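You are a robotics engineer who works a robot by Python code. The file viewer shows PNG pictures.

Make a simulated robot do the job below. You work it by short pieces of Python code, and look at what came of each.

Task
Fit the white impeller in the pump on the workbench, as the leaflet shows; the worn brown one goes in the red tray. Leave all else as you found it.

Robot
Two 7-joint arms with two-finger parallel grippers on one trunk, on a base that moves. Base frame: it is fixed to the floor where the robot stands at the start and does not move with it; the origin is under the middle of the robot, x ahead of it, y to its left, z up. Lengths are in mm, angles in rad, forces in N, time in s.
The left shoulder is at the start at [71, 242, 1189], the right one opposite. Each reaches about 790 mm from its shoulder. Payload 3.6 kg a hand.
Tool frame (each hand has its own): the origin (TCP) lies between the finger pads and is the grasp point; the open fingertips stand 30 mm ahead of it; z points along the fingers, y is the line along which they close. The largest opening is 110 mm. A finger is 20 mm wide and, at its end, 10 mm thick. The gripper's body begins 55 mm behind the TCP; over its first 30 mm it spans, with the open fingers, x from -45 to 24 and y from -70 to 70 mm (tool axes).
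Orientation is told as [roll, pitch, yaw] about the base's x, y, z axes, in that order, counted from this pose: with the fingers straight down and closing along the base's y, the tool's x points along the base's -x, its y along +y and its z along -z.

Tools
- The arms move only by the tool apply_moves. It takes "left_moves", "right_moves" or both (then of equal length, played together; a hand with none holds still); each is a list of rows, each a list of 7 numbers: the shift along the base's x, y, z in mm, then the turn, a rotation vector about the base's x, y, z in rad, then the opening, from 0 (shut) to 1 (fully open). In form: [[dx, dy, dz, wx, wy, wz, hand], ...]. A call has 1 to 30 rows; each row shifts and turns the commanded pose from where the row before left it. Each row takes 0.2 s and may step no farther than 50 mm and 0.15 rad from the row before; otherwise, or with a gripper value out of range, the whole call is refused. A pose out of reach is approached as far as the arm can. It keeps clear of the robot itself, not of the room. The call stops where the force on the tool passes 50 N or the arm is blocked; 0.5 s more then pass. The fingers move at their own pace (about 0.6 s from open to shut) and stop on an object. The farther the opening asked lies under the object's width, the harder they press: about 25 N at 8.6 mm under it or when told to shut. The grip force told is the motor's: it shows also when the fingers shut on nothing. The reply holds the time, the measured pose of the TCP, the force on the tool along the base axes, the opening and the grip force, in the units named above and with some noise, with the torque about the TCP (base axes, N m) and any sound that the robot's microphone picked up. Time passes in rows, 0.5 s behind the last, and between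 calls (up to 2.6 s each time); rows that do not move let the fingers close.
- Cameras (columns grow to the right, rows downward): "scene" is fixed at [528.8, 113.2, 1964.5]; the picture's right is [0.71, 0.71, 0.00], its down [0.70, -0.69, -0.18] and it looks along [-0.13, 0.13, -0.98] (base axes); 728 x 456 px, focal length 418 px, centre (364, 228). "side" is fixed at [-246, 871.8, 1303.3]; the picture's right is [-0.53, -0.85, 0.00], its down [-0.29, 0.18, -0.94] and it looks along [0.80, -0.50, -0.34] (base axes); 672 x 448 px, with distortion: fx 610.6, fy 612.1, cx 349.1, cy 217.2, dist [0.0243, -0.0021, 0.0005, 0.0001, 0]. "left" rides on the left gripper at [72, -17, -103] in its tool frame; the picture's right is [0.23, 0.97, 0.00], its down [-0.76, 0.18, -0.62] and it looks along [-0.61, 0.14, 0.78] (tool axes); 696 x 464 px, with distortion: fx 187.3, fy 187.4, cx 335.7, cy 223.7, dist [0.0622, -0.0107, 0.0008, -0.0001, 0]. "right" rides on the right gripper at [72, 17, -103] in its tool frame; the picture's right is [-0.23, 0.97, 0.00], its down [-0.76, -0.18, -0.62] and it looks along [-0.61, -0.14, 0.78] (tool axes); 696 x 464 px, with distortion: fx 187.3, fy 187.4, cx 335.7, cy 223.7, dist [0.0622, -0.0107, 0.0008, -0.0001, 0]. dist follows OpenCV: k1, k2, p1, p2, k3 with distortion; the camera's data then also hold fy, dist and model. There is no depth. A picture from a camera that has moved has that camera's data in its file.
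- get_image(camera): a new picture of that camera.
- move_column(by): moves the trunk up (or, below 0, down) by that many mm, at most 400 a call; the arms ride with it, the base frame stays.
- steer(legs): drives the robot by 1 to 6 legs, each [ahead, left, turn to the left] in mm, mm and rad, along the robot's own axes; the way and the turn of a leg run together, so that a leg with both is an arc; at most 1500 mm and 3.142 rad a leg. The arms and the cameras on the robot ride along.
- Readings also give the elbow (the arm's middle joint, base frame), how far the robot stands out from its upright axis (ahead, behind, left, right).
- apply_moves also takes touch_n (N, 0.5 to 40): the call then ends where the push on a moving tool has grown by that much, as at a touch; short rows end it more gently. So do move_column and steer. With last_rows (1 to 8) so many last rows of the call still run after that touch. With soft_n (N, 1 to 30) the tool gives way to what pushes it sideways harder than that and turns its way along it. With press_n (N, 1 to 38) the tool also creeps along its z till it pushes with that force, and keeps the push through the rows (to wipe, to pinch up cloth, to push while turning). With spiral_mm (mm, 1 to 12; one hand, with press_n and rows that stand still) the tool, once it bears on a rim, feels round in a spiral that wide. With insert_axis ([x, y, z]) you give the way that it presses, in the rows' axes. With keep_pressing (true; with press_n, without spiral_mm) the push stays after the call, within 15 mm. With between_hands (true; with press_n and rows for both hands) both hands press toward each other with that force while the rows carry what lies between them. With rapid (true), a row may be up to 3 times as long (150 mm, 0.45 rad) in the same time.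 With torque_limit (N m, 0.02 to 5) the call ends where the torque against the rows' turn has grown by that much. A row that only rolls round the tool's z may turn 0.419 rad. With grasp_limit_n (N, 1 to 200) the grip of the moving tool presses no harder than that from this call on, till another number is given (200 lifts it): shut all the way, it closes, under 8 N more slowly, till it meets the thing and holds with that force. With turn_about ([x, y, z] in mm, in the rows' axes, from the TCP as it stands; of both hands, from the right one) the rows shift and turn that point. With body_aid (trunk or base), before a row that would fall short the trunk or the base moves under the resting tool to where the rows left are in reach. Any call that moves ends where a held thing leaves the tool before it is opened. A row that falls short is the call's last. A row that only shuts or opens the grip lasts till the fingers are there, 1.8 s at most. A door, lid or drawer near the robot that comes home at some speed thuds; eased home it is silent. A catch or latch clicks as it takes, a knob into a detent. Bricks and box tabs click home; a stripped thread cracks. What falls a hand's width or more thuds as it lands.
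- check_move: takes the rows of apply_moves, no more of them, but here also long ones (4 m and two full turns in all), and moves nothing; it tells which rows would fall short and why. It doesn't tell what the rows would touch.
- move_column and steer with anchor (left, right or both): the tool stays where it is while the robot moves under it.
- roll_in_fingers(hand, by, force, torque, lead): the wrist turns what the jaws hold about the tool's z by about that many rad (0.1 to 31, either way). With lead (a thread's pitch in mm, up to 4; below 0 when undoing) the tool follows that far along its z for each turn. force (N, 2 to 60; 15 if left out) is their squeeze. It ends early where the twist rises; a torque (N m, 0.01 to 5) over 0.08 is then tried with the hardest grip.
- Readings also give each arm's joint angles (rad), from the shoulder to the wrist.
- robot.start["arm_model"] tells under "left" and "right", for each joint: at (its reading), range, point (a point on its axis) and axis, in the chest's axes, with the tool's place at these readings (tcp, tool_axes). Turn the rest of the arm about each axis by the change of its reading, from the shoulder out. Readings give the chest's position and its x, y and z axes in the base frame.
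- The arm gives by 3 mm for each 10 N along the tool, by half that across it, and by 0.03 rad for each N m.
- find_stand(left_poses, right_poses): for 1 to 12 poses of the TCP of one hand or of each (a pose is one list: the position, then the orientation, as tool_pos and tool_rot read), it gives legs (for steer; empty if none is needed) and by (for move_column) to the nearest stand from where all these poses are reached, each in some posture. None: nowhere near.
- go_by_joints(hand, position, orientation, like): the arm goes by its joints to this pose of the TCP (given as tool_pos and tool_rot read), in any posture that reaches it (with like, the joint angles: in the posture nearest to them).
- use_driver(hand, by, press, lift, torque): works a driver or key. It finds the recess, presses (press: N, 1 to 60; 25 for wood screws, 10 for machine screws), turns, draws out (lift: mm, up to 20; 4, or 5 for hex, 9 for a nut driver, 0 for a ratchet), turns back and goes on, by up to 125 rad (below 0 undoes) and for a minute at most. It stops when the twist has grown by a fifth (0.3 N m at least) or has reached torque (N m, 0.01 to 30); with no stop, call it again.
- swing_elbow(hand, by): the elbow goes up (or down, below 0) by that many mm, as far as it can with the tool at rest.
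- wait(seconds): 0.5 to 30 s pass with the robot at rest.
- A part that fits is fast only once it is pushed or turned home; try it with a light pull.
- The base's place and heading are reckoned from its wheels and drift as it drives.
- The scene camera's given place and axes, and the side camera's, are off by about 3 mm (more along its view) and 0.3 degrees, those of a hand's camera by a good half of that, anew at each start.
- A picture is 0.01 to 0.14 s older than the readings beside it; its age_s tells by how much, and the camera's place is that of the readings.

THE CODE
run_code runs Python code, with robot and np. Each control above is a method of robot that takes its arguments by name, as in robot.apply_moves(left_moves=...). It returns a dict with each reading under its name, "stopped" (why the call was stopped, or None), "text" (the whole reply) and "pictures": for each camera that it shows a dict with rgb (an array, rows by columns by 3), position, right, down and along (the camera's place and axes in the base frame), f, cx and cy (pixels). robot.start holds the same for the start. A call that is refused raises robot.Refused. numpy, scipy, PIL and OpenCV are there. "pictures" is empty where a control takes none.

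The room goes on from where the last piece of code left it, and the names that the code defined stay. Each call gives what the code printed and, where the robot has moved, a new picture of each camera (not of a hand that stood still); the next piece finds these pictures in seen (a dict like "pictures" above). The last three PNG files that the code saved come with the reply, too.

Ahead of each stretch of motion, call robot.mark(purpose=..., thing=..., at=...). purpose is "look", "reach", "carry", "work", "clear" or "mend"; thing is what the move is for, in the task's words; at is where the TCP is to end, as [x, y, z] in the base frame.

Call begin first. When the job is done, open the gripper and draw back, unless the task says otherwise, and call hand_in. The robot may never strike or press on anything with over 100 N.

Request:
begin()

```text
The code runs in /workdir/runs/start0.
time: 0.0
left_tool_pos: [381.5, 153.5, 1191.3]
left_tool_rot: [0.0, 0.0, 0.001]
left_ft_force: [0.1, -0.6, 0.4]
left_torque: [-0.03, 0.0, 0.02]
left_opening: 110.1
left_grip_force: 0.1
left_joint angles: [2.391, 0.698, -1.717, 1.991, 2.824, -2.004, 1.937]
left_elbow: [275.0, 420.8, 1346.4]
right_tool_pos: [371.0, -178.4, 1135.3]
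right_tool_rot: [0.0, -0.001, 0.001]
right_ft_force: [0.2, 0.6, 0.4]
right_torque: [-0.01, 0.0, 0.02]
right_opening: 110.2
right_grip_force: 0.0
right_joint angles: [2.089, 0.826, -1.506, 2.159, -1.892, 2.11, -2.496]
right_elbow: [287.9, -450.9, 1278.2]
trunk travel left (down, up): [-305.0, 458.0]
robot x, y, heading: [2.6, -1.1, 0.005]
stands out: [438.0, 270.0, 485.0, 515.0]
chest position: [51.8, 0.1, 1192.0]
chest axes: [[0.9897, 0.0, -0.1434], [0.0, 1.0, 0.0], [0.1434, 0.0, 0.9897]]
at 0 s; pictures: scene, right, left, side
```

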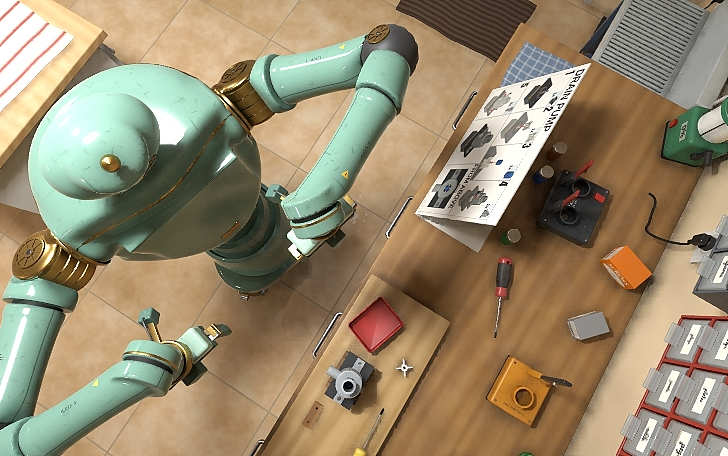

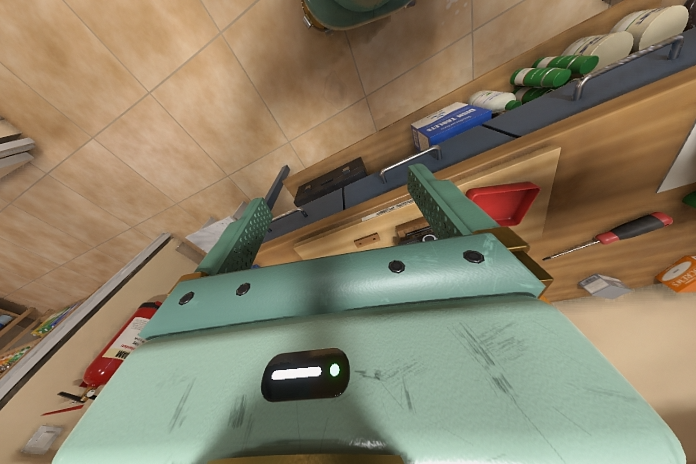

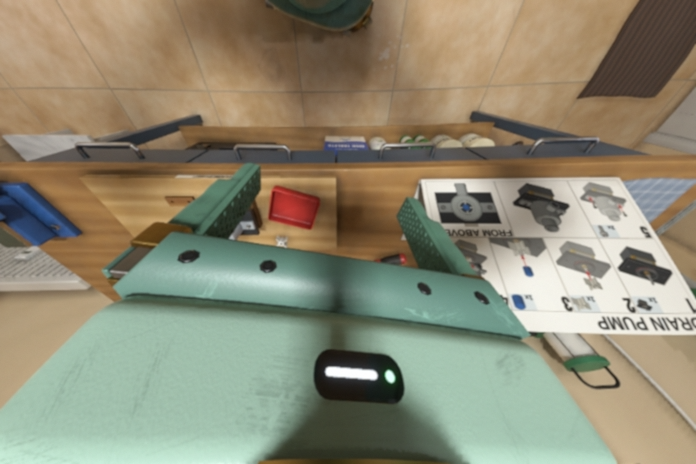

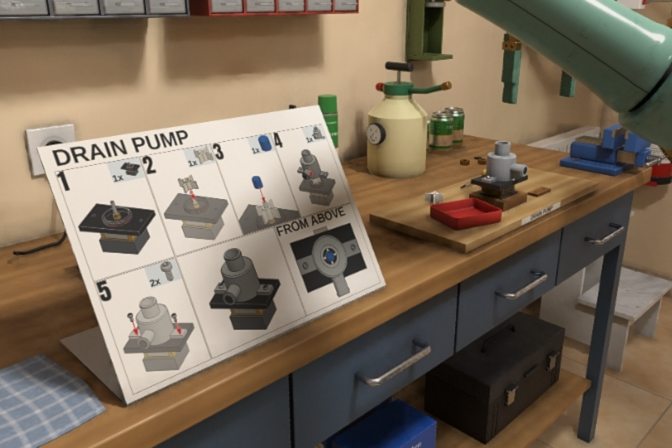

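```python
from PIL import Image
import cv2, os
print(os.getcwd(), os.listdir('.'))
S=robot.start
print(S.keys())
P=S['pictures']
for k,v in P.items():
    print(k,{a:(b if a!='rgb' else b.shape) for a,b in v.items()})
def crop(pic,box,s,name):
    im=Image.fromarray(pic['rgb'] if isinstance(pic,dict) else pic).crop(box)
    im=im.resize((int(im.width*s),int(im.height*s)),Image.BICUBIC); im.save(name)
crop(P['side'],(30,90,400,410),3.5,'a.png')
crop(P['side'],(380,110,620,260),5,'b.png')
crop(P['scene'],(280,270,470,456),6,'c.png')
print(S['arm_model'])
```

```text
/workdir/runs/start0 ['now.json', '.link', '.new', '.mark', '.shown', 'printed.txt', 'pics']
dict_keys(['stopped', 'text', 'time', 'left_tool_pos', 'left_tool_rot', 'left_ft_force', 'left_torque', 'left_opening', 'left_grip_force', 'left_joint angles', 'left_elbow', 'right_tool_pos', 'right_tool_rot', 'right_ft_force', 'right_torque', 'right_opening', 'right_grip_force', 'right_joint angles', 'right_elbow', 'trunk travel left (down, up)', 'robot x, y, heading', 'stands out', 'chest position', 'chest axes', 'pictures', 'arm_model'])
scene {'position': array([ 528.8,  113.2, 1964.5]), 'right': array([0.7063, 0.7079, 0.    ]), 'down': array([ 0.696 , -0.6945, -0.1822]), 'along': array([-0.129 ,  0.1287, -0.9833]), 'f': 417.8, 'cx': 364.0, 'cy': 228.0, 'age_s': 0.039, 'rgb': (456, 728, 3)}
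right {'position': array([ 298.6, -161.4, 1239.7]), 'right': array([ 2.290e-01,  9.734e-01, -3.000e-04]), 'down': array([ 0.7615, -0.1789,  0.6231]), 'along': array([ 0.6065, -0.1428, -0.7822]), 'f': 187.3, 'cx': 335.7, 'cy': 223.7, 'fy': 187.4, 'dist': array([ 0.0622, -0.0107,  0.0008, -0.0001,  0.    ]), 'model': 'radial', 'age_s': 0.047, 'rgb': (464, 696, 3)}
left {'position': array([ 309.6,  135.9, 1294.8]), 'right': array([-2.273e-01,  9.738e-01, -1.000e-04]), 'down': array([0.7623, 0.178 , 0.6222]), 'along': array([ 0.606 ,  0.1414, -0.7828]), 'f': 187.3, 'cx': 335.7, 'cy': 223.7, 'fy': 187.4, 'dist': array([ 0.0622, -0.0107,  0.0008, -0.0001,  0.    ]), 'model': 'radial', 'age_s': 0.042, 'rgb': (464, 696, 3)}
side {'position': array([-246. ,  871.8, 1303.3]), 'right': array([-0.528 , -0.8492,  0.    ]), 'down': array([-0.2865,  0.1781, -0.9414]), 'along': array([ 0.7994, -0.4971, -0.3373]), 'f': 610.6, 'cx': 349.1, 'cy': 217.2, 'fy': 612.1, 'dist': array([ 0.0243, -0.0021,  0.0005,  0.0001,  0.    ]), 'model': 'radial', 'age_s': 0.029, 'rgb': (448, 672, 3)}
{'left': {'at': [2.39162, 0.69848, -1.71793, 1.99125, 2.82307, -2.00294, 1.93732], 'range': [[-1.15192, 2.96706], [-0.40143, 2.56563], [-2.56563, 2.56563], [0.03491, 2.51327], [-2.86234, 2.86234], [-2.86234, 2.86234], [-3.00197, 3.00197]], 'point': [[19.4, 173.7, 0.2], [19.4, 241.7, 0.2], [68.2, 301.9, 52.7], [197.9, 420.3, 185.8], [244.1, 340.5, 214.7], [299.1, 153.6, 235.3], [306.9, 153.6, 180.9]], 'axis': [[0.0, -1.0, 0.0], [-0.732, 0.0, 0.6813], [-0.5217, -0.6431, -0.5606], [0.6599, 0.1123, -0.7429], [-0.2806, 0.954, -0.1051], [-0.872, 0.3095, 0.3792], [-0.1432, -0.0001, 0.9897]], 'slides': [False, False, False, False, False, False, False], 'tcp': [326.3, 153.6, 47.3], 'tool_axes': [[-0.9897, -0.001, -0.1432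], [-0.001, 1.0, -0.0001], [0.1432, 0.0001, -0.9897]]}, 'right': {'at': [2.08829, 0.82484, -1.50709, 2.15845, -1.89159, 2.11028, -2.4953], 'range': [[-1.15192, 2.96706], [-0.40143, 2.56563], [-2.56563, 2.56563], [0.03491, 2.51327], [-2.86234, 2.86234], [-2.86234, 2.86234], [-3.00197, 3.00197]], 'point': [[19.4, -173.7, 0.2], [19.4, -241.7, 0.2], [74.6, -310.4, 31.7], [221.0, -451.1, 117.3], [261.4, -368.5, 147.1], [296.0, -178.3, 178.7], [303.9, -178.3, 124.3]], 'axis': [[0.0, -1.0, 0.0], [0.4951, 0.0, -0.8688], [0.5897, -0.7344, 0.3361], [-0.5348, -0.0432, 0.8439], [0.1767, 0.9709, 0.1617], [-0.4447, 0.691, -0.5699], [0.1432, -0.0002, -0.9897]], 'slides': [False, False, False, False, False, False, False], 'tcp': [323.2, -178.4, -9.3], 'tool_axes': [[-0.9897, -0.0002, -0.1432], [-0.0002, 1.0, -0.0003], [0.1432, -0.0002, -0.9897]]}}
at 0 s; pictures: a.png, b.png, c.png
```

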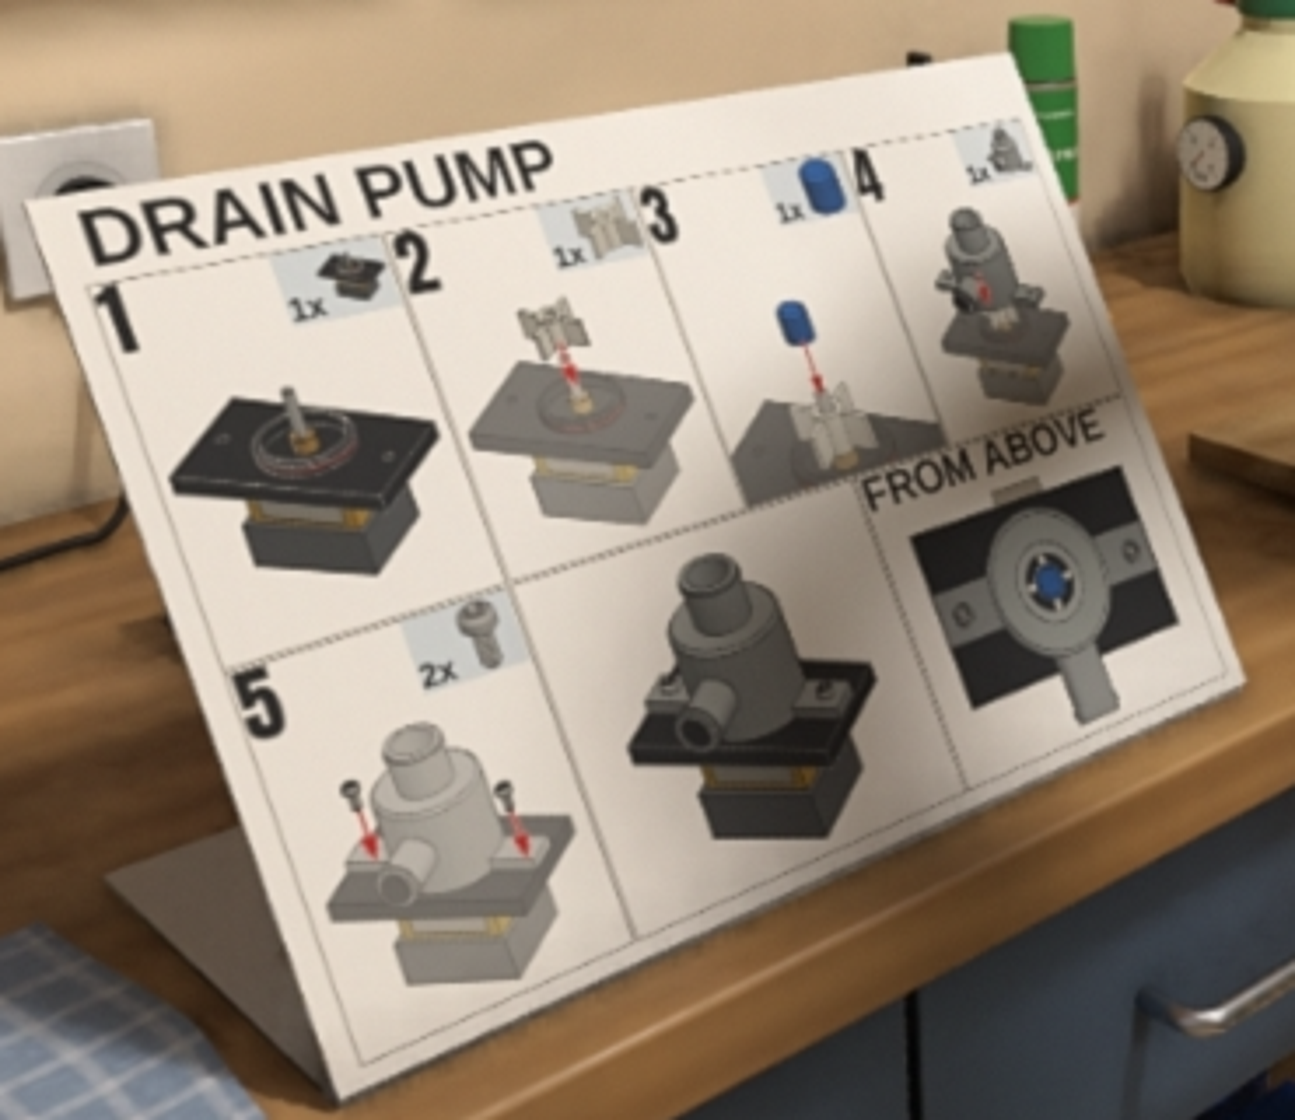

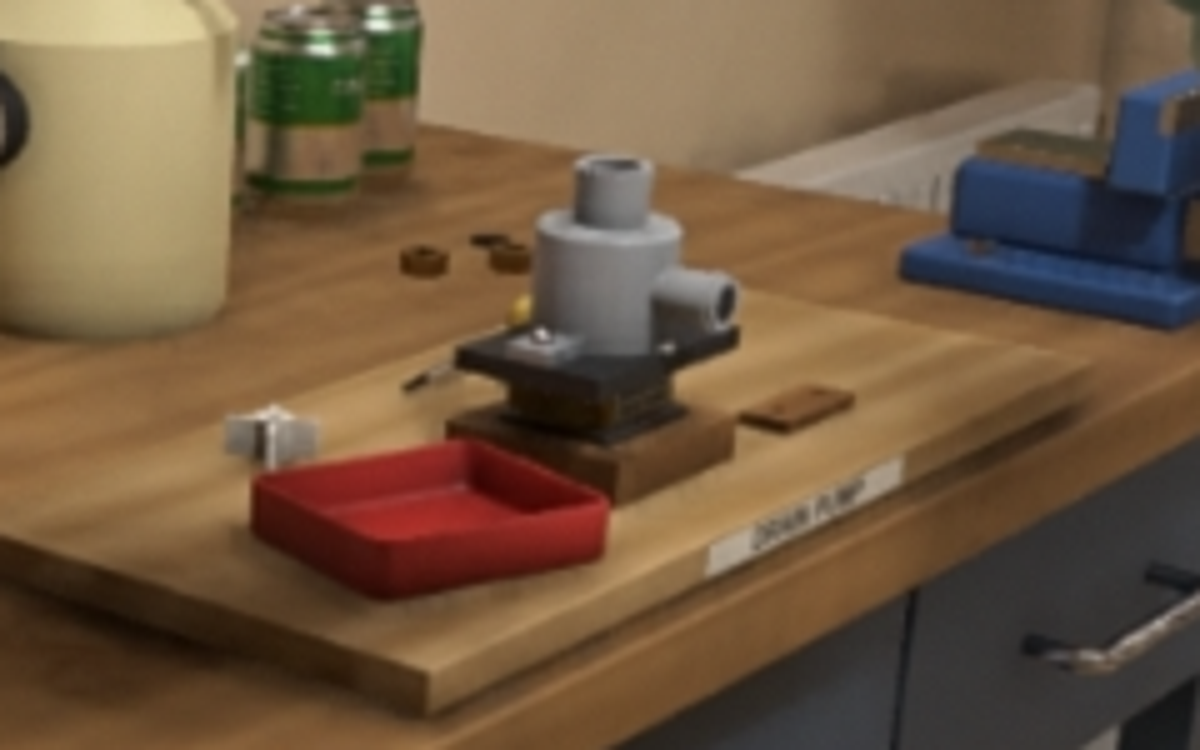

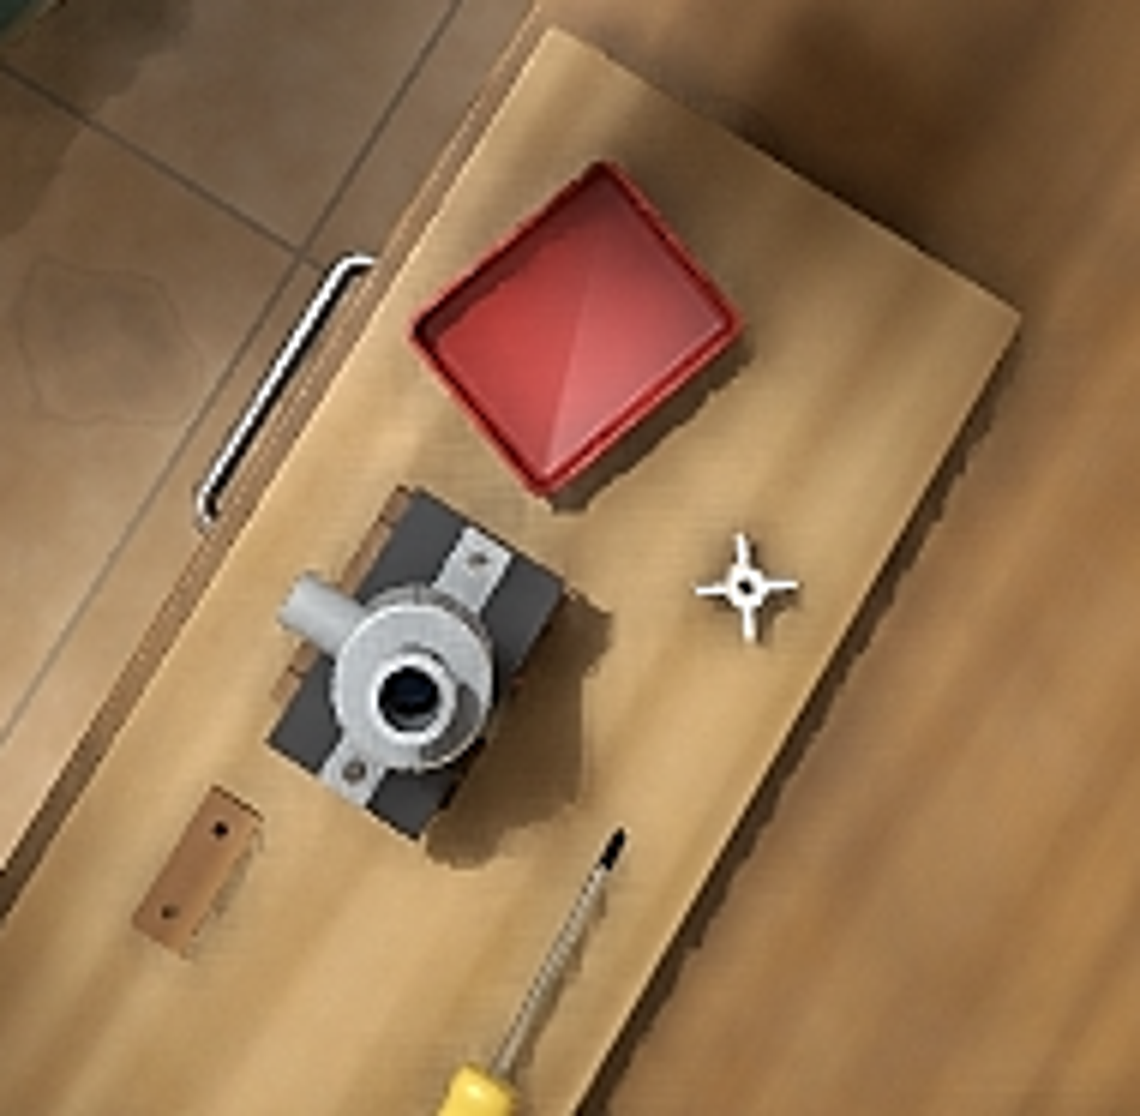

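```python
def grab(cam,n=1):
    acc=None
    for i in range(n):
        r=robot.get_image(camera=cam); p=r['pictures'][cam]
        acc=p['rgb'].astype(float) if acc is None else acc+p['rgb']
    p=dict(p); p['rgb']=(acc/n).round().astype(np.uint8); return p
def Kd(p):
    return np.array([[p['f'],0,p['cx']],[0,p.get('fy',p['f']),p['cy']],[0,0,1.]]), np.array(p.get('dist',np.zeros(5)),float)
def Rc(p):
    R=np.array([p['right'],p['down'],p['along']],float)
    u,s,vt=np.linalg.svd(R); return u@vt
def ray(p,u,v):
    K,d=Kd(p)
    x=cv2.undistortPointsIter(np.array([[[u,v]]],float),K,d,None,None,(3,100,1e-9))[0,0]
    r=Rc(p).T@np.array([x[0],x[1],1.]); return np.array(p['position'],float), r/np.linalg.norm(r)
def proj(p,X):
    K,d=Kd(p); X=np.atleast_2d(np.array(X,float))
    Y=(X-p['position'])@Rc(p).T
    return cv2.projectPoints(Y,np.zeros(3),np.zeros(3),K,d)[0][:,0]
def atz(p,u,v,z):
    o,r=ray(p,u,v); return o+r*(z-o[2])/r[2]
def tri(*obs):
    A=np.zeros((3,3));b=np.zeros(3);L=[]
    for p,u,v in obs:
        o,r=ray(p,u,v);M=np.eye(3)-np.outer(r,r);A+=M;b+=M@o;L.append((M,o))
    X=np.linalg.solve(A,b); return X,[round(float(np.linalg.norm(M@(X-o))),1) for M,o in L]
from PIL import ImageDraw
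def zoom(pic,box,s,name,step=10,gain=1.0,pts=None):
    a=pic['rgb'].astype(float)
    if gain!=1: a=255*(a/255)**(1/gain)
    im=Image.fromarray(a.clip(0,255).astype(np.uint8)).crop(box)
    im=im.resize((int(im.width*s),int(im.height*s)),Image.BICUBIC); d=ImageDraw.Draw(im)
    for u in range(-(-box[0]//step)*step,box[2],step):
        x=(u-box[0]+.5)*s; d.line([(x,0),(x,8)],fill='yellow'); d.text((x+2,8),str(u),fill='yellow')
        for v in range(-(-box[1]//step)*step,box[3],step):
            y=(v-box[1]+.5)*s; d.ellipse([x-1,y-1,x+1,y+1],fill='cyan')
    for v in range(-(-box[1]//step)*step,box[3],step):
        y=(v-box[1]+.5)*s; d.line([(0,y),(8,y)],fill='yellow'); d.text((10,y-5),str(v),fill='yellow')
    if pts is not None:
        for u,v in pts:
            x=(u-box[0]+.5)*s;y=(v-box[1]+.5)*s; d.ellipse([x-2,y-2,x+2,y+2],fill='magenta')
    im.save(name)
np.set_printoptions(precision=2,suppress=True,linewidth=150)
sc0=grab('scene',6); sd0=grab('side',6); l0=grab('left',4); r0=grab('right',4)
print(robot.get_image(camera='scene')['text'])
zoom(sc0,(295,340,425,456),9,'a.png')
zoom(sd0,(415,130,565,235),8,'b.png',gain=1.3)
zoom(r0,(330,150,570,270),5,'c.png')
```

```text
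taken
at 0 s; pictures: a.png, b.png, c.png
```

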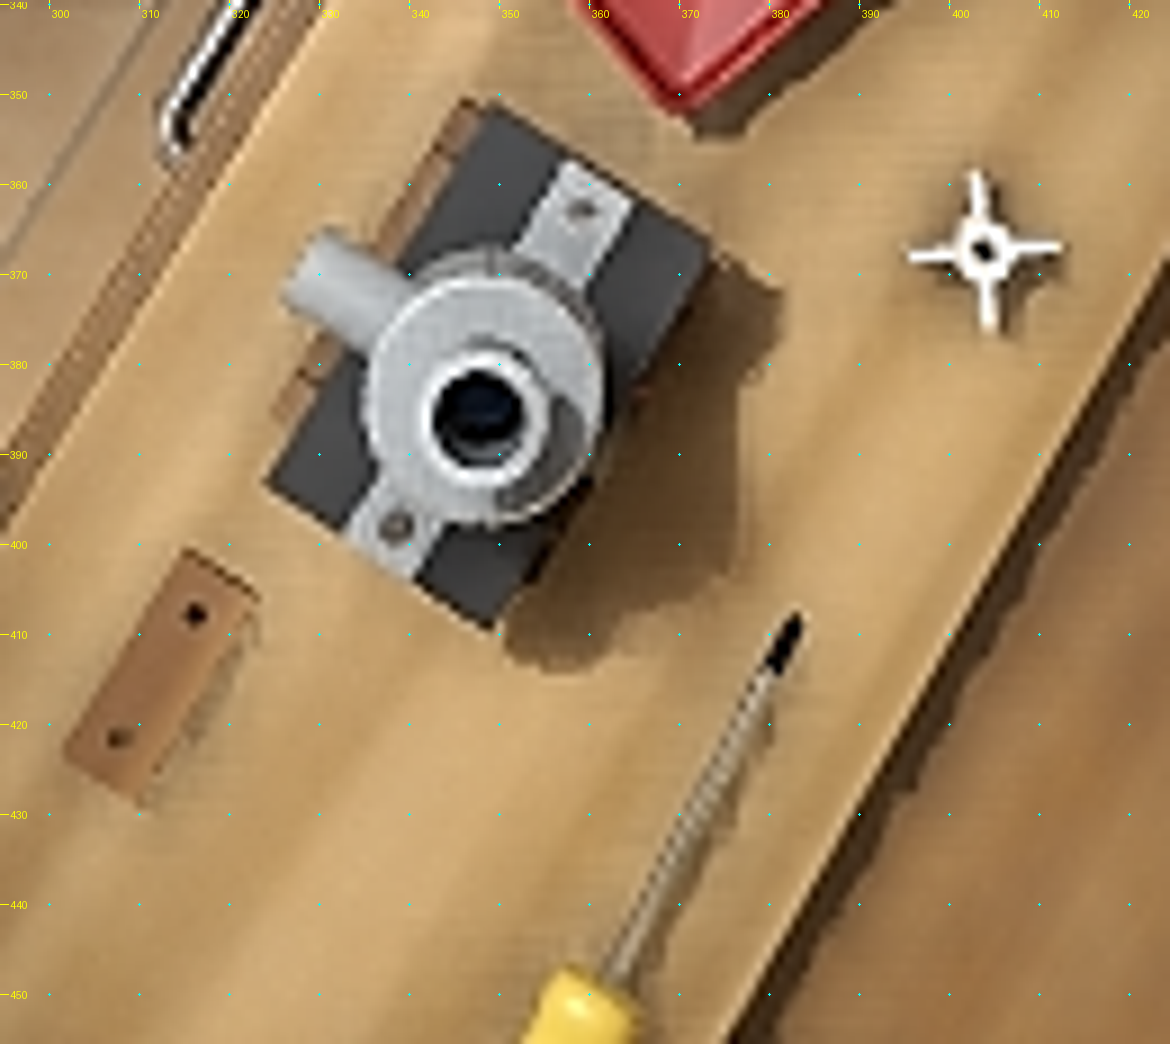

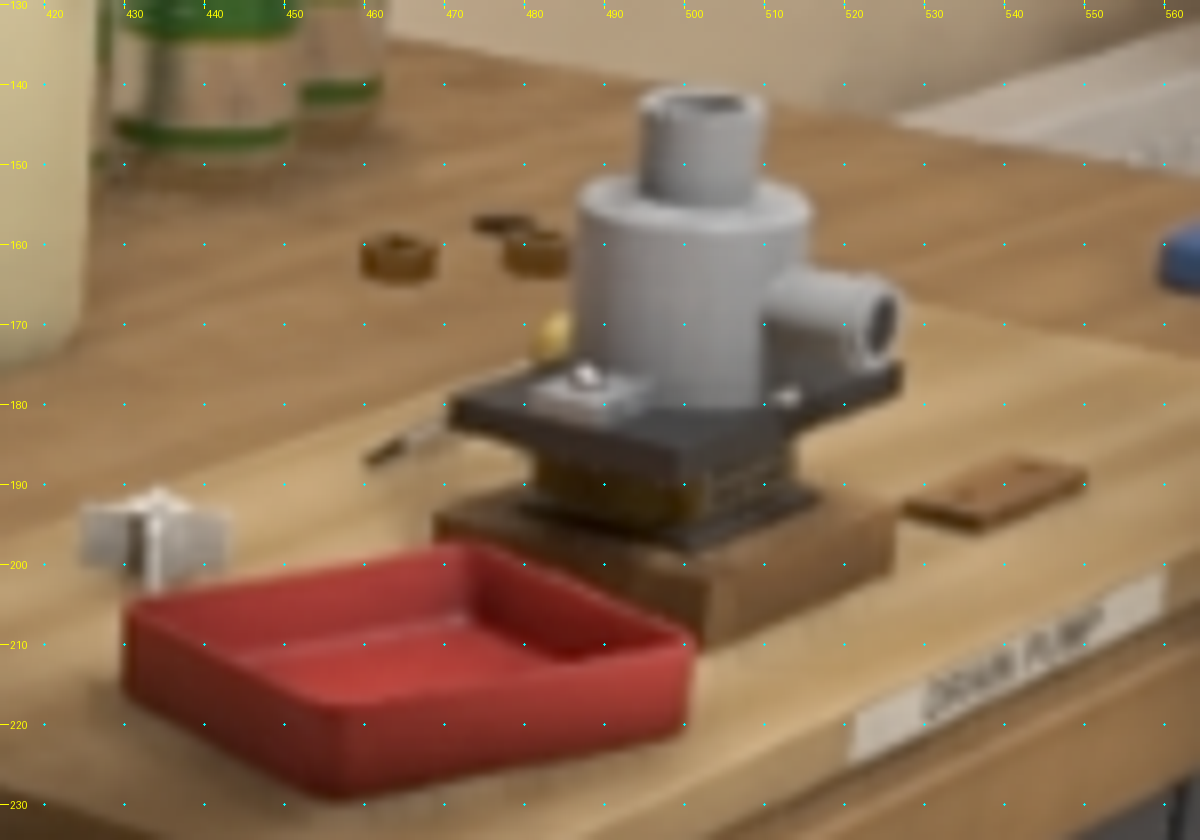

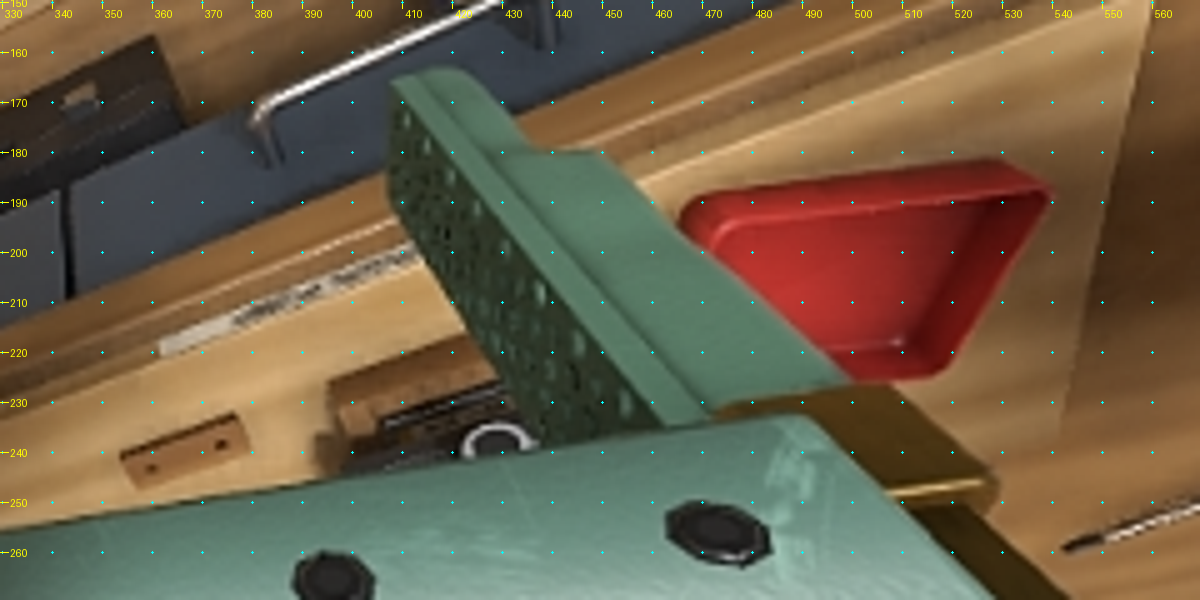

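```python
print('top',tri((sc0,347.8,385.7),(sd0,502.3,142.2)))
print('screwL',tri((sc0,359.0,362.7),(sd0,487.7,176.5)))
print('imp',tri((sc0,403.7,367.3),(sd0,434,191.8)))
print('tip',tri((sc0,383.3,407.8),(sd0,460,187.5)))
print('hole1',tri((sc0,316.2,407.7),(sd0,535.5,191.5),(r0,373.8,238.4)))
print('hole2',tri((sc0,307.7,421.6),(sd0,543.3,188.3),(r0,359.8,243.0)))
print('plate c',tri((sc0,349,351),(sd0,498.5,185.5)))
print('plate c2',tri((sc0,373.7,366.5),(sd0,470.5,179.5)))
print('plate c3',tri((sc0,323.7,393),(sd0,527.3,174.5)))
print('tray',tri((sc0,380.5,296.8),(sd0,456,218)),tri((sc0,348.5,324.5),(sd0,501,209)))
print('board corner',tri((sc0,371.7,274.5),(sd0,465.5,244)))
zoom(l0,(60,140,420,290),3.5,'a.png',step=20)
zoom(sc0,(440,150,700,456),3.5,'b.png',step=20)
# rectified leaflet
src=np.float32([[37,146],[318,105],[385,285],[126,404]]);dst=np.float32([[0,0],[1400,0],[1400,1000],[0,1000]])
Image.fromarray(cv2.warpPerspective(sd0['rgb'],cv2.getPerspectiveTransform(src,dst),(1400,1000),flags=cv2.INTER_CUBIC)).save('c.png')
```

```text
top (array([ 622.4 ,  -30.86, 1028.86]), [1.4, 1.4])
screwL (array([611.23,  13.03, 966.53]), [1.2, 1.2])
imp (array([698.01,  76.86, 922.12]), [1.1, 1.1])
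tip (array([730.44, -24.6 , 906.74]), [1.1, 1.1])
hole1 (array([ 618.31, -140.28,  908.23]), [3.7, 1.2, 3.3])
hole2 (array([ 626.83, -175.46,  907.58]), [3.0, 0.5, 3.0])
plate c (array([577.64,  14.53, 956.53]), [0.4, 0.4])
plate c2 (array([642.06,  29.91, 955.34]), [1.4, 1.4])
plate c3 (array([602.42, -91.56, 957.11]), [0.8, 0.8])
tray (array([541.39, 155.17, 926.78]), [1.8, 1.8]) (array([532.54,  52.75, 928.02]), [2.6, 2.6])
board corner (array([486.48, 179.99, 900.26]), [2.2, 2.2])
at 0 s; pictures: a.png, b.png, c.png
```

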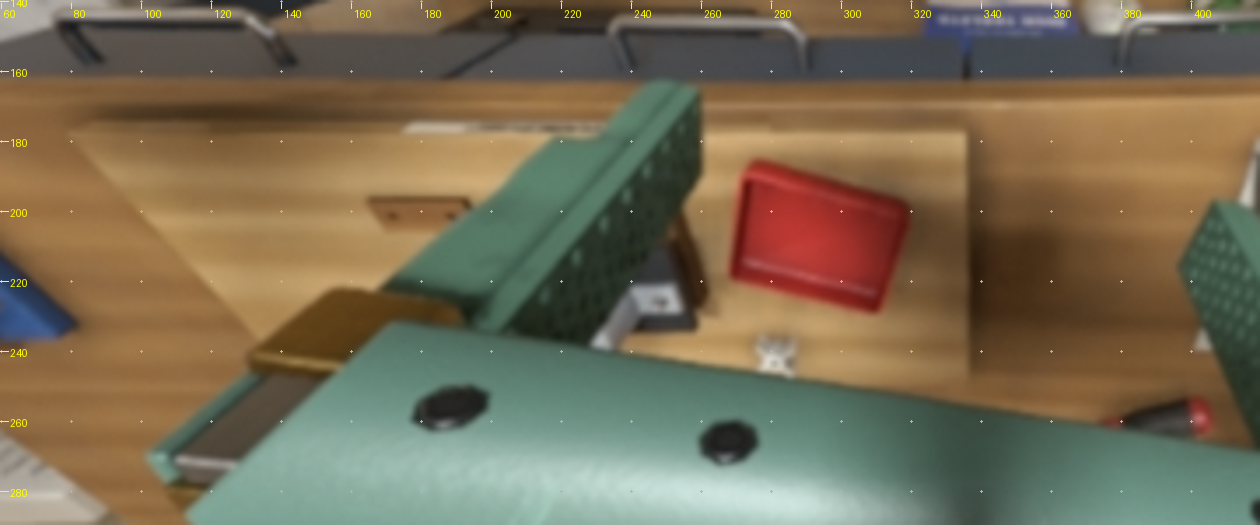

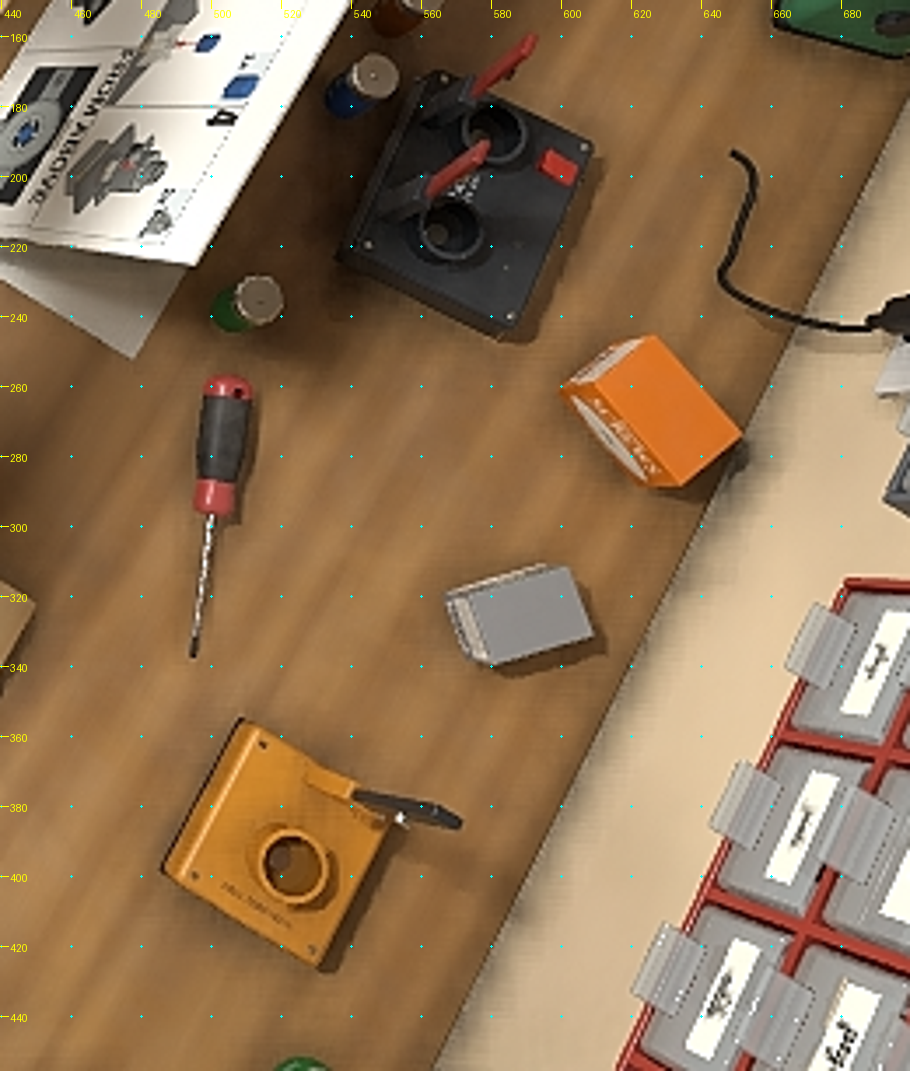

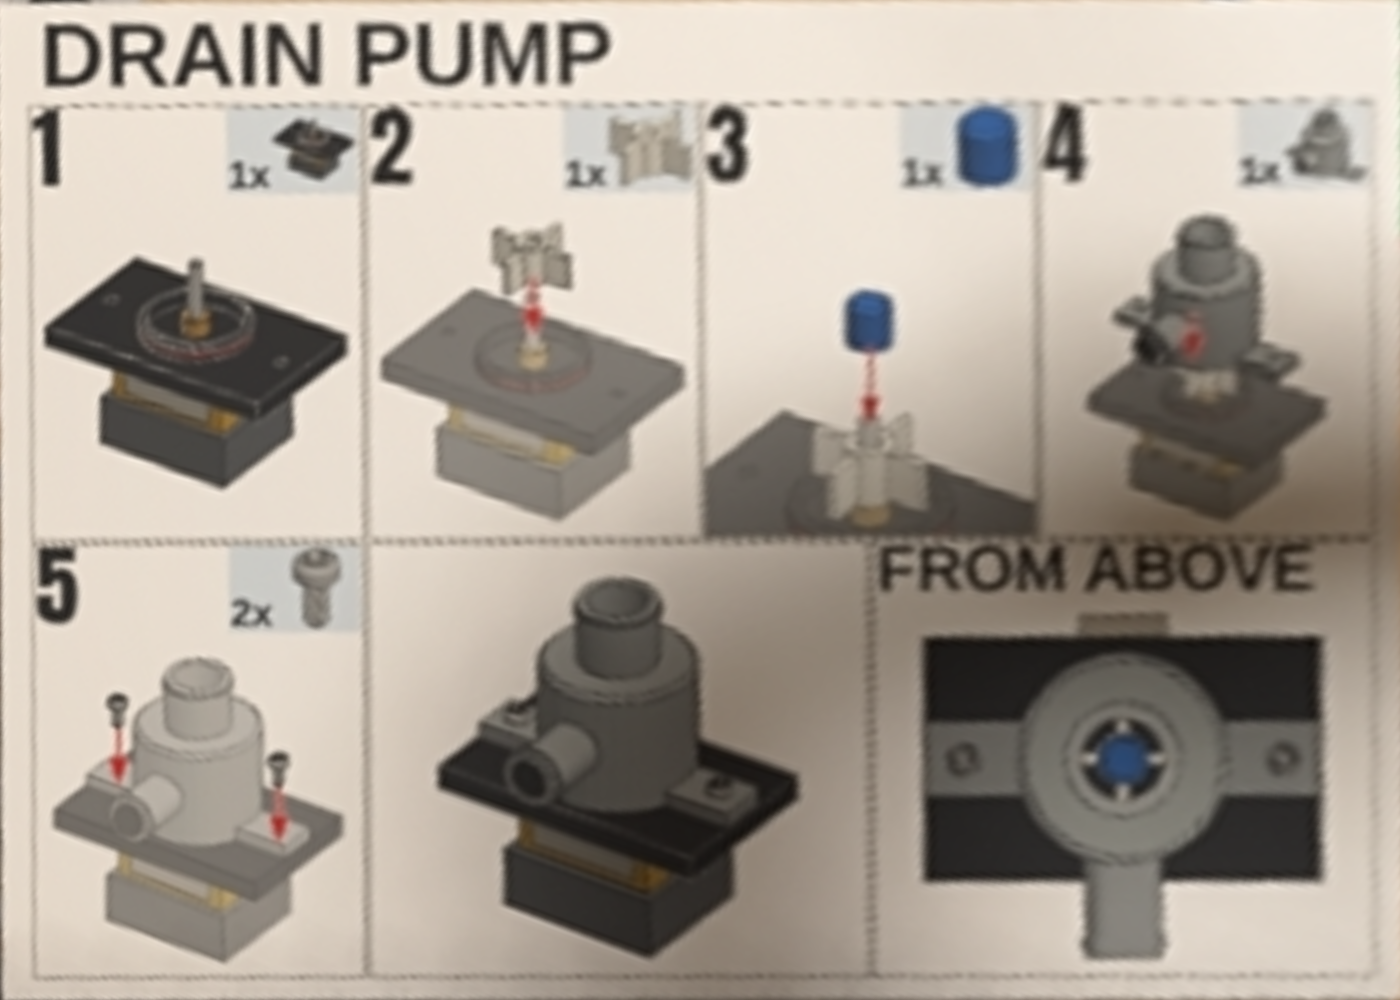

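```python
from scipy.spatial.transform import Rotation as Rot
from scipy.optimize import least_squares
R0=np.diag([-1.,1,-1])
def RfromRPY(r): return Rot.from_euler('xyz',r).as_matrix()@R0
def RPY(R): return Rot.from_matrix(R@R0).as_euler('xyz')
def rv(v): return Rot.from_rotvec(v).as_matrix()
AM=S['arm_model']
def fk(hand,q):
    m=AM[hand]; R=np.eye(3);t=np.zeros(3);pts=[]
    for i in range(7):
        a=np.array(m['axis'][i]);a=a/np.linalg.norm(a);p=np.array(m['point'][i])
        pts.append(R@p+t)
        Ri=rv(a*(q[i]-m['at'][i])); t=R@(p-Ri@p)+t; R=R@Ri
    return R@np.array(m['tcp'])+t, R@np.array(m['tool_axes']).T, np.array(pts)
def ik(hand,p,R,cp,cR,q0):
    pc=cR.T@(np.array(p)-cp);Rc_=cR.T@R; rg=np.array(AM[hand]['range']); q0=np.array(q0)
    def f(q):
        t,Rr,_=fk(hand,q)
        return np.r_[t-pc,200*Rot.from_matrix(Rr@Rc_.T).as_rotvec(),1.0*(q-q0),1.5*((q-rg.mean(1))/(np.ptp(rg,axis=1)/2))**5]
    s=least_squares(f,np.clip(q0,rg[:,0]+.01,rg[:,1]-.01),bounds=(rg[:,0],rg[:,1]))
    return s.x,np.linalg.norm(s.fun[:6])
print('handle front',tri((sc0,362,448.5),(sd0,482.5,173)), atz(sc0,362,448.5,916))
for px in [(371.7,274.5),(449.5,322.2),(295,399),(375,455)]: print(atz(sc0,*px,902))
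a=atz(sc0,371.7,274.5,902)-atz(sc0,295,399,902); TH=np.arctan2(-a[0],a[1]); print(TH)
U=np.array([np.cos(TH),np.sin(TH),0]);V=np.array([-np.sin(TH),np.cos(TH),0]);Z=np.array([0,0,1.])
def B(u,v,z): return u*U+v*V+z*Z
def uvz(p): return np.array([p@U,p@V,p[2]])
print('handle of drawer',uvz(tri((sc0,325,334),(sd0,522,290))[0]))
cp0=np.array(S['chest position']);cR0=np.array(S['chest axes']).T
def Ryaw(y): return RfromRPY([0,0,y])
for su,sv,sh in [(150,-220,TH),(170,-250,TH),(170,-200,0.1),(170,-150,0.0)]:
    Rz=rv([0,0,sh]);cp=B(su,sv,0)+Rz@cp0;cR=Rz@cR0
    print('stand',su,sv,sh,B(su,sv,0))
    q=S['left_joint angles']
    for nm,p,R in [('pre',B(620,-220,1100),Ryaw(TH-1.0)),('drv',B(707,-315,935),Ryaw(TH-np.pi/2)),('ho',B(560,-290,1150),rv(-U*np.pi/4)@Ryaw(TH-np.pi/2)),('ho90',B(560,-290,1150),rv(-U*np.pi/2)@Ryaw(TH-np.pi/2)),('scrL',B(599,-128,995),Ryaw(TH-np.pi/2)),('rack',B(571,-313,940),Ryaw(TH-np.pi/2)),('imp',B(697,-84,935),Ryaw(-0.8)),('tray',B(583,-34,940),Ryaw(-0.8))]:
        q,e=ik('left',p,R,cp,cR,q);print('  L',nm,q,round(e,1))
    q=S['right_joint angles']
    for nm,p,R in [('ho',B(560,-340,1180),rv(U*np.pi/4)@Ryaw(TH)),('ho90',B(560,-309,1200),Ryaw(TH)),('scrL',B(599,-128,1130),Ryaw(TH)),('scrR',B(599,-216,1130),Ryaw(TH))]:
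        q,e=ik('right',p,R,cp,cR,q);print('  R',nm,q,round(e,1))
```

```text
handle front (array([ 757.16, -119.41,  919.57]), [1.3, 1.3]) [ 757.04 -121.12  916.  ]
[488.03 181.43 902.  ]
[707.71 234.53 902.  ]
[ 568.21 -160.47  902.  ]
[ 791.69 -112.61  902.  ]
0.23035197406373523
handle of drawer [ 494.06 -133.19  748.96]
stand 150 -220 0.23035197406373523 [ 196.27 -179.94    0.  ]
  L pre [ 1.92  0.19 -1.52  1.51  2.46 -2.06  1.03] 0.0
  L drv [ 1.58 -0.35 -1.56  0.53  2.02 -1.8  -0.13] 0.1
  L ho [ 1.58  0.35 -1.1   1.91  2.03 -1.45  0.39] 0.0
  L ho90 [ 0.88  0.32 -0.72  2.05  1.81 -0.93 -0.23] 0.0
  L scrL [ 1.7   0.5  -1.56  1.86  2.17 -1.92  0.4 ] 0.0
  L rack [ 1.58 -0.06 -1.61  1.45  2.03 -1.84  0.53] 0.0
  L imp [ 1.57  0.47 -1.55  1.43  2.02 -1.82  0.51] 0.0
  L tray [ 1.58  0.8  -1.6   2.01  1.99 -1.8   0.75] 0.0
  R ho [ 1.7   0.96 -1.12  2.05 -1.47  1.47 -2.42] 0.0
  R ho90 [ 2.29  0.48 -1.63  1.78 -1.71  2.05 -2.51] 0.0
  R scrL [ 2.12 -0.1  -1.67  1.25 -1.75  1.91 -2.43] 0.0
  R scrR [ 2.15  0.18 -1.7   1.55 -1.74  1.87 -2.4 ] 0.0
stand 170 -250 0.23035197406373523 [ 222.59 -204.58    0.  ]
  L pre [ 1.94  0.3  -1.53  1.67  2.48 -2.03  1.06] 0.0
  L drv [ 1.56 -0.13 -1.55  0.94  2.   -1.84  0.08] 0.0
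  L ho [ 1.54  0.44 -1.06  2.04  2.06 -1.48  0.43] 0.0
  L ho90 [ 0.81  0.39 -0.65  2.16  1.83 -0.97 -0.19] 0.0
  L scrL [ 1.65  0.62 -1.52  1.98  2.18 -1.97  0.44] 0.0
  L rack [ 1.56  0.04 -1.6   1.64  2.02 -1.87  0.63] 0.0
  L imp [ 1.55  0.58 -1.53  1.57  2.01 -1.84  0.53] 0.0
  L tray [ 1.55  0.92 -1.58  2.11  1.98 -1.82  0.73] 0.0
  R ho [ 1.7   0.89 -1.1   2.13 -1.52  1.43 -2.27] 0.0
  R ho90 [ 2.28  0.4  -1.58  1.8  -1.69  2.04 -2.4 ] 0.0
  R scrL [ 2.13 -0.18 -1.65  1.21 -1.75  1.91 -2.38] 0.0
  R scrR [ 2.14  0.11 -1.66  1.55 -1.74  1.87 -2.32] 0.0
stand 170 -200 0.1 [ 211.17 -155.9     0.  ]
  L pre [ 1.96  0.33 -1.55  1.7   2.48 -2.01  1.17] 0.0
  L drv [ 1.57 -0.08 -1.55  0.96  2.01 -1.83  0.17] 0.0
  L ho [ 1.56  0.45 -1.07  2.07  1.96 -1.47  0.58] 0.0
  L ho90 [ 0.83  0.45 -0.7   2.22  1.59 -0.83 -0.04] 0.0
  L scrL [ 1.7   0.64 -1.57  2.04  2.17 -1.91  0.57] 0.0
  L rack [ 1.59  0.05 -1.62  1.6   2.02 -1.84  0.7 ] 0.0
  L imp [ 1.57  0.67 -1.57  1.68  2.01 -1.8   0.68] 0.0
  L tray [ 1.57  0.96 -1.62  2.21  1.97 -1.8   0.91] 0.0
  R ho [ 1.67  0.83 -1.1   2.   -1.48  1.53 -2.49] 0.0
  R ho90 [ 2.28  0.39 -1.59  1.76 -1.71  2.04 -2.57] 0.0
  R scrL [ 2.13 -0.19 -1.64  1.25 -1.75  1.9  -2.46] 0.0
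  R scrR [ 2.15  0.09 -1.67  1.53 -1.73  1.86 -2.45] 0.0
stand 170 -150 0.0 [ 199.76 -107.22    0.  ]
  L pre [ 1.97  0.31 -1.56  1.67  2.48 -2.    1.25] 0.0
  L drv [ 1.58 -0.09 -1.56  0.88  2.02 -1.82  0.21] 0.0
  L ho [ 1.58  0.42 -1.09  2.05  1.87 -1.47  0.7 ] 0.0
  L ho90 [ 0.86  0.45 -0.77  2.23  1.34 -0.76  0.13] 0.0
  L scrL [ 1.73  0.62 -1.61  2.05  2.17 -1.87  0.68] 0.0
  L rack [ 1.6   0.02 -1.63  1.52  2.03 -1.82  0.74] 0.0
  L imp [ 1.59  0.69 -1.6   1.72  2.01 -1.78  0.79] 0.0
  L tray [ 1.59  0.94 -1.65  2.25  1.96 -1.78  1.07] 0.0
  R ho [ 1.67  0.79 -1.09  1.87 -1.48  1.65 -2.71] 0.0
  R ho90 [ 2.28  0.4  -1.61  1.72 -1.72  2.05 -2.73] 0.0
  R scrL [ 2.13 -0.16 -1.64  1.3  -1.74  1.89 -2.54] 0.0
  R scrR [ 2.15  0.1  -1.69  1.53 -1.72  1.85 -2.57] 0.0
at 0 s; pictures: none, as the robot has not moved
```

```python
for z in (0,150,300): print(z,atz(l0,325,32,z),atz(l0,372,20,z),atz(r0,330,30,z),atz(sc0,250,298,z))
print('bench edge',uvz(tri((l0,336,162),(sc0,369,270))[0]), [uvz(atz(l0,u,162,850)) for u in (200,336,400)], [uvz(atz(l0,u,126,200)) for u in (200,336,470)])
lp=[list(B(707,-315,935))+list(RPY(Ryaw(TH-np.pi/2))),list(B(583,-34,940))+[0,0,-0.8]]
rp=[list(B(599,-128,1130))+[0,0,TH],list(B(599,-216,1130))+[0,0,TH]]
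print(robot.find_stand(left_poses=lp,right_poses=rp))
```

```text
0 [192.11  56.33   0.  ] [107.16 260.2    0.  ] [ 164.47 -156.57    0.  ] [ 131.36 -237.19    0.  ]
150 [205.72  65.55 150.  ] [130.61 245.8  150.  ] [ 180.7  -157.15  150.  ] [ 161.71 -210.43  150.  ]
300 [219.33  74.77 300.  ] [154.07 231.4  300.  ] [ 196.93 -157.74  300.  ] [ 192.06 -183.68  300.  ]
bench edge [501.51  68.96 843.03] [array([ 500.88, -256.5 ,  850.  ]), array([497.47,  62.14, 850.  ]), array([498.56, 214.47, 850.  ])] [array([ 560.81, -635.41,  200.  ]), array([550.84,  62.89, 200.  ]), array([561.91, 751.19, 200.  ])]
{'stopped': None, 'text': 'legs: [[225.0, -75.0, 0.0]]\nby: -200.0', 'legs': [[225.0, -75.0, 0.0]], 'by': -200.0, 'pictures': {}}
at 0 s; pictures: scene, side
```

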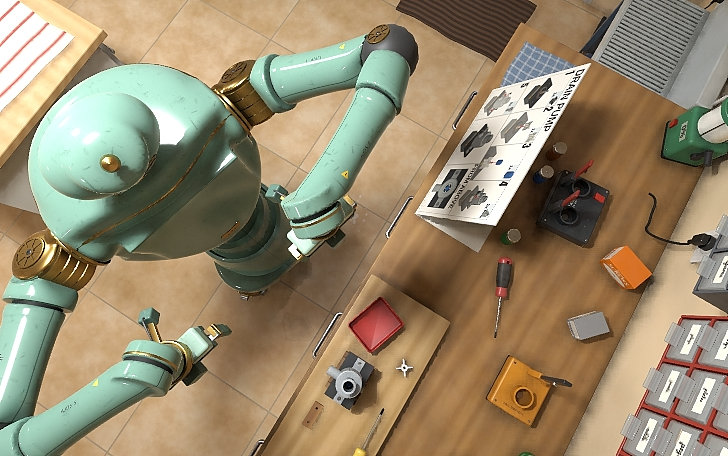

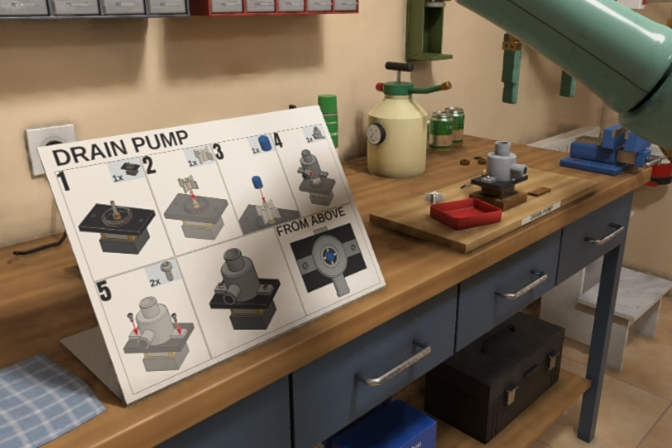

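```python
robot.mark(purpose='reach',thing='screwdriver',at=[float(x) for x in B(551,-77,1191)])
r=robot.steer(legs=[[192,-209,0.225]]); print(r['text']); ST=r
```

```text
time: 3.2
left_tool_pos: [548.4, 53.2, 1191.1]
left_tool_rot: [0.0, 0.002, 0.232]
left_ft_force: [1.0, 0.2, 0.0]
left_torque: [0.05, 0.0, 0.01]
left_opening: 110.1
left_grip_force: 0.0
left_joint angles: [2.393, 0.698, -1.719, 1.99, 2.824, -2.004, 1.937]
left_elbow: [382.4, 288.8, 1347.4]
right_tool_pos: [612.6, -272.4, 1135.8]
right_tool_rot: [0.0, 0.002, 0.232]
right_ft_force: [-0.1, 1.1, 0.5]
right_torque: [0.03, 0.03, 0.02]
right_opening: 110.2
right_grip_force: 0.0
right_joint angles: [2.087, 0.826, -1.506, 2.159, -1.892, 2.11, -2.496]
right_elbow: [594.0, -557.1, 1275.8]
trunk travel left (down, up): [-305.0, 458.0]
robot x, y, heading: [211.8, -182.9, 0.232]
stands out: [439.0, 322.0, 485.0, 514.0]
chest position: [261.0, -171.3, 1191.9]
chest axes: [[0.9632, 0.2269, -0.1437], [-0.2293, 0.9734, 0.0], [0.1399, 0.033, 0.9896]]
at 3 s; pictures: scene, right, left, side
```

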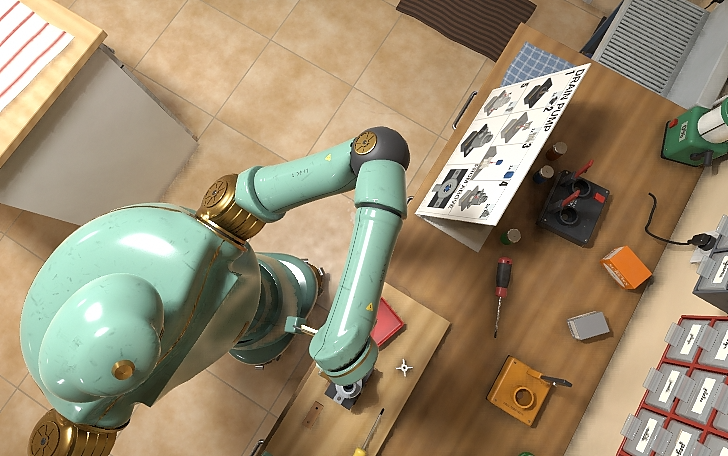

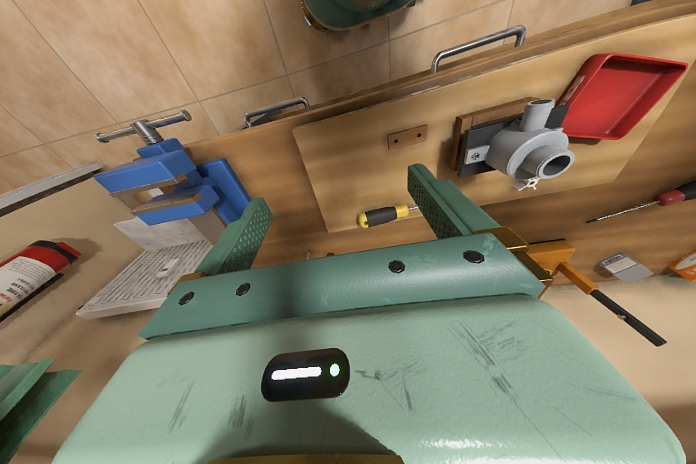

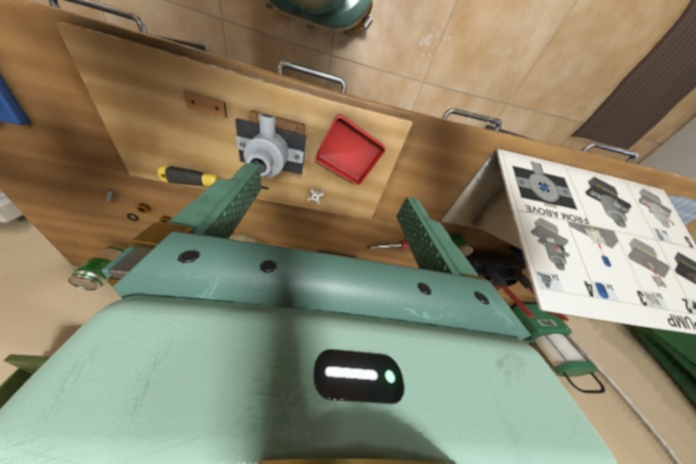

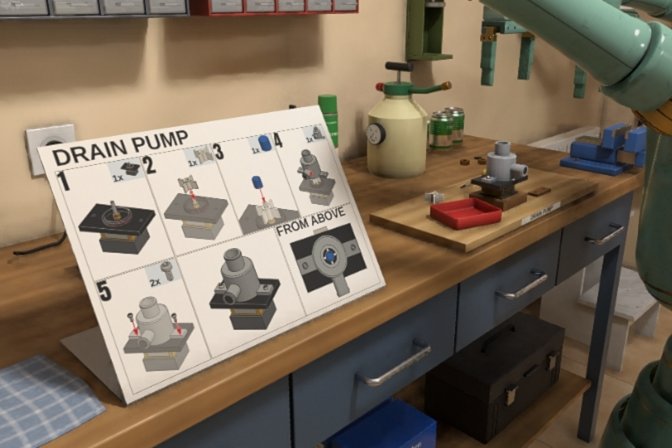

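```python
l1=grab('left',4); r1=grab('right',4); sd1=grab('side',4)
print(l1['position'],r1['position'],robot.get_image(camera='left')['pictures']['left']['position'])
zoom(l1,(150,80,340,215),7,'a.png')
zoom(r1,(345,115,445,240),9,'b.png')
zoom(r1,(445,85,585,200),9,'c.png')
```

```text
[ 482.1   20.4 1294.9] [ 538.5 -272.8 1240.2] [ 482.1   20.4 1294.9]
at 3 s; pictures: a.png, b.png, c.png
```

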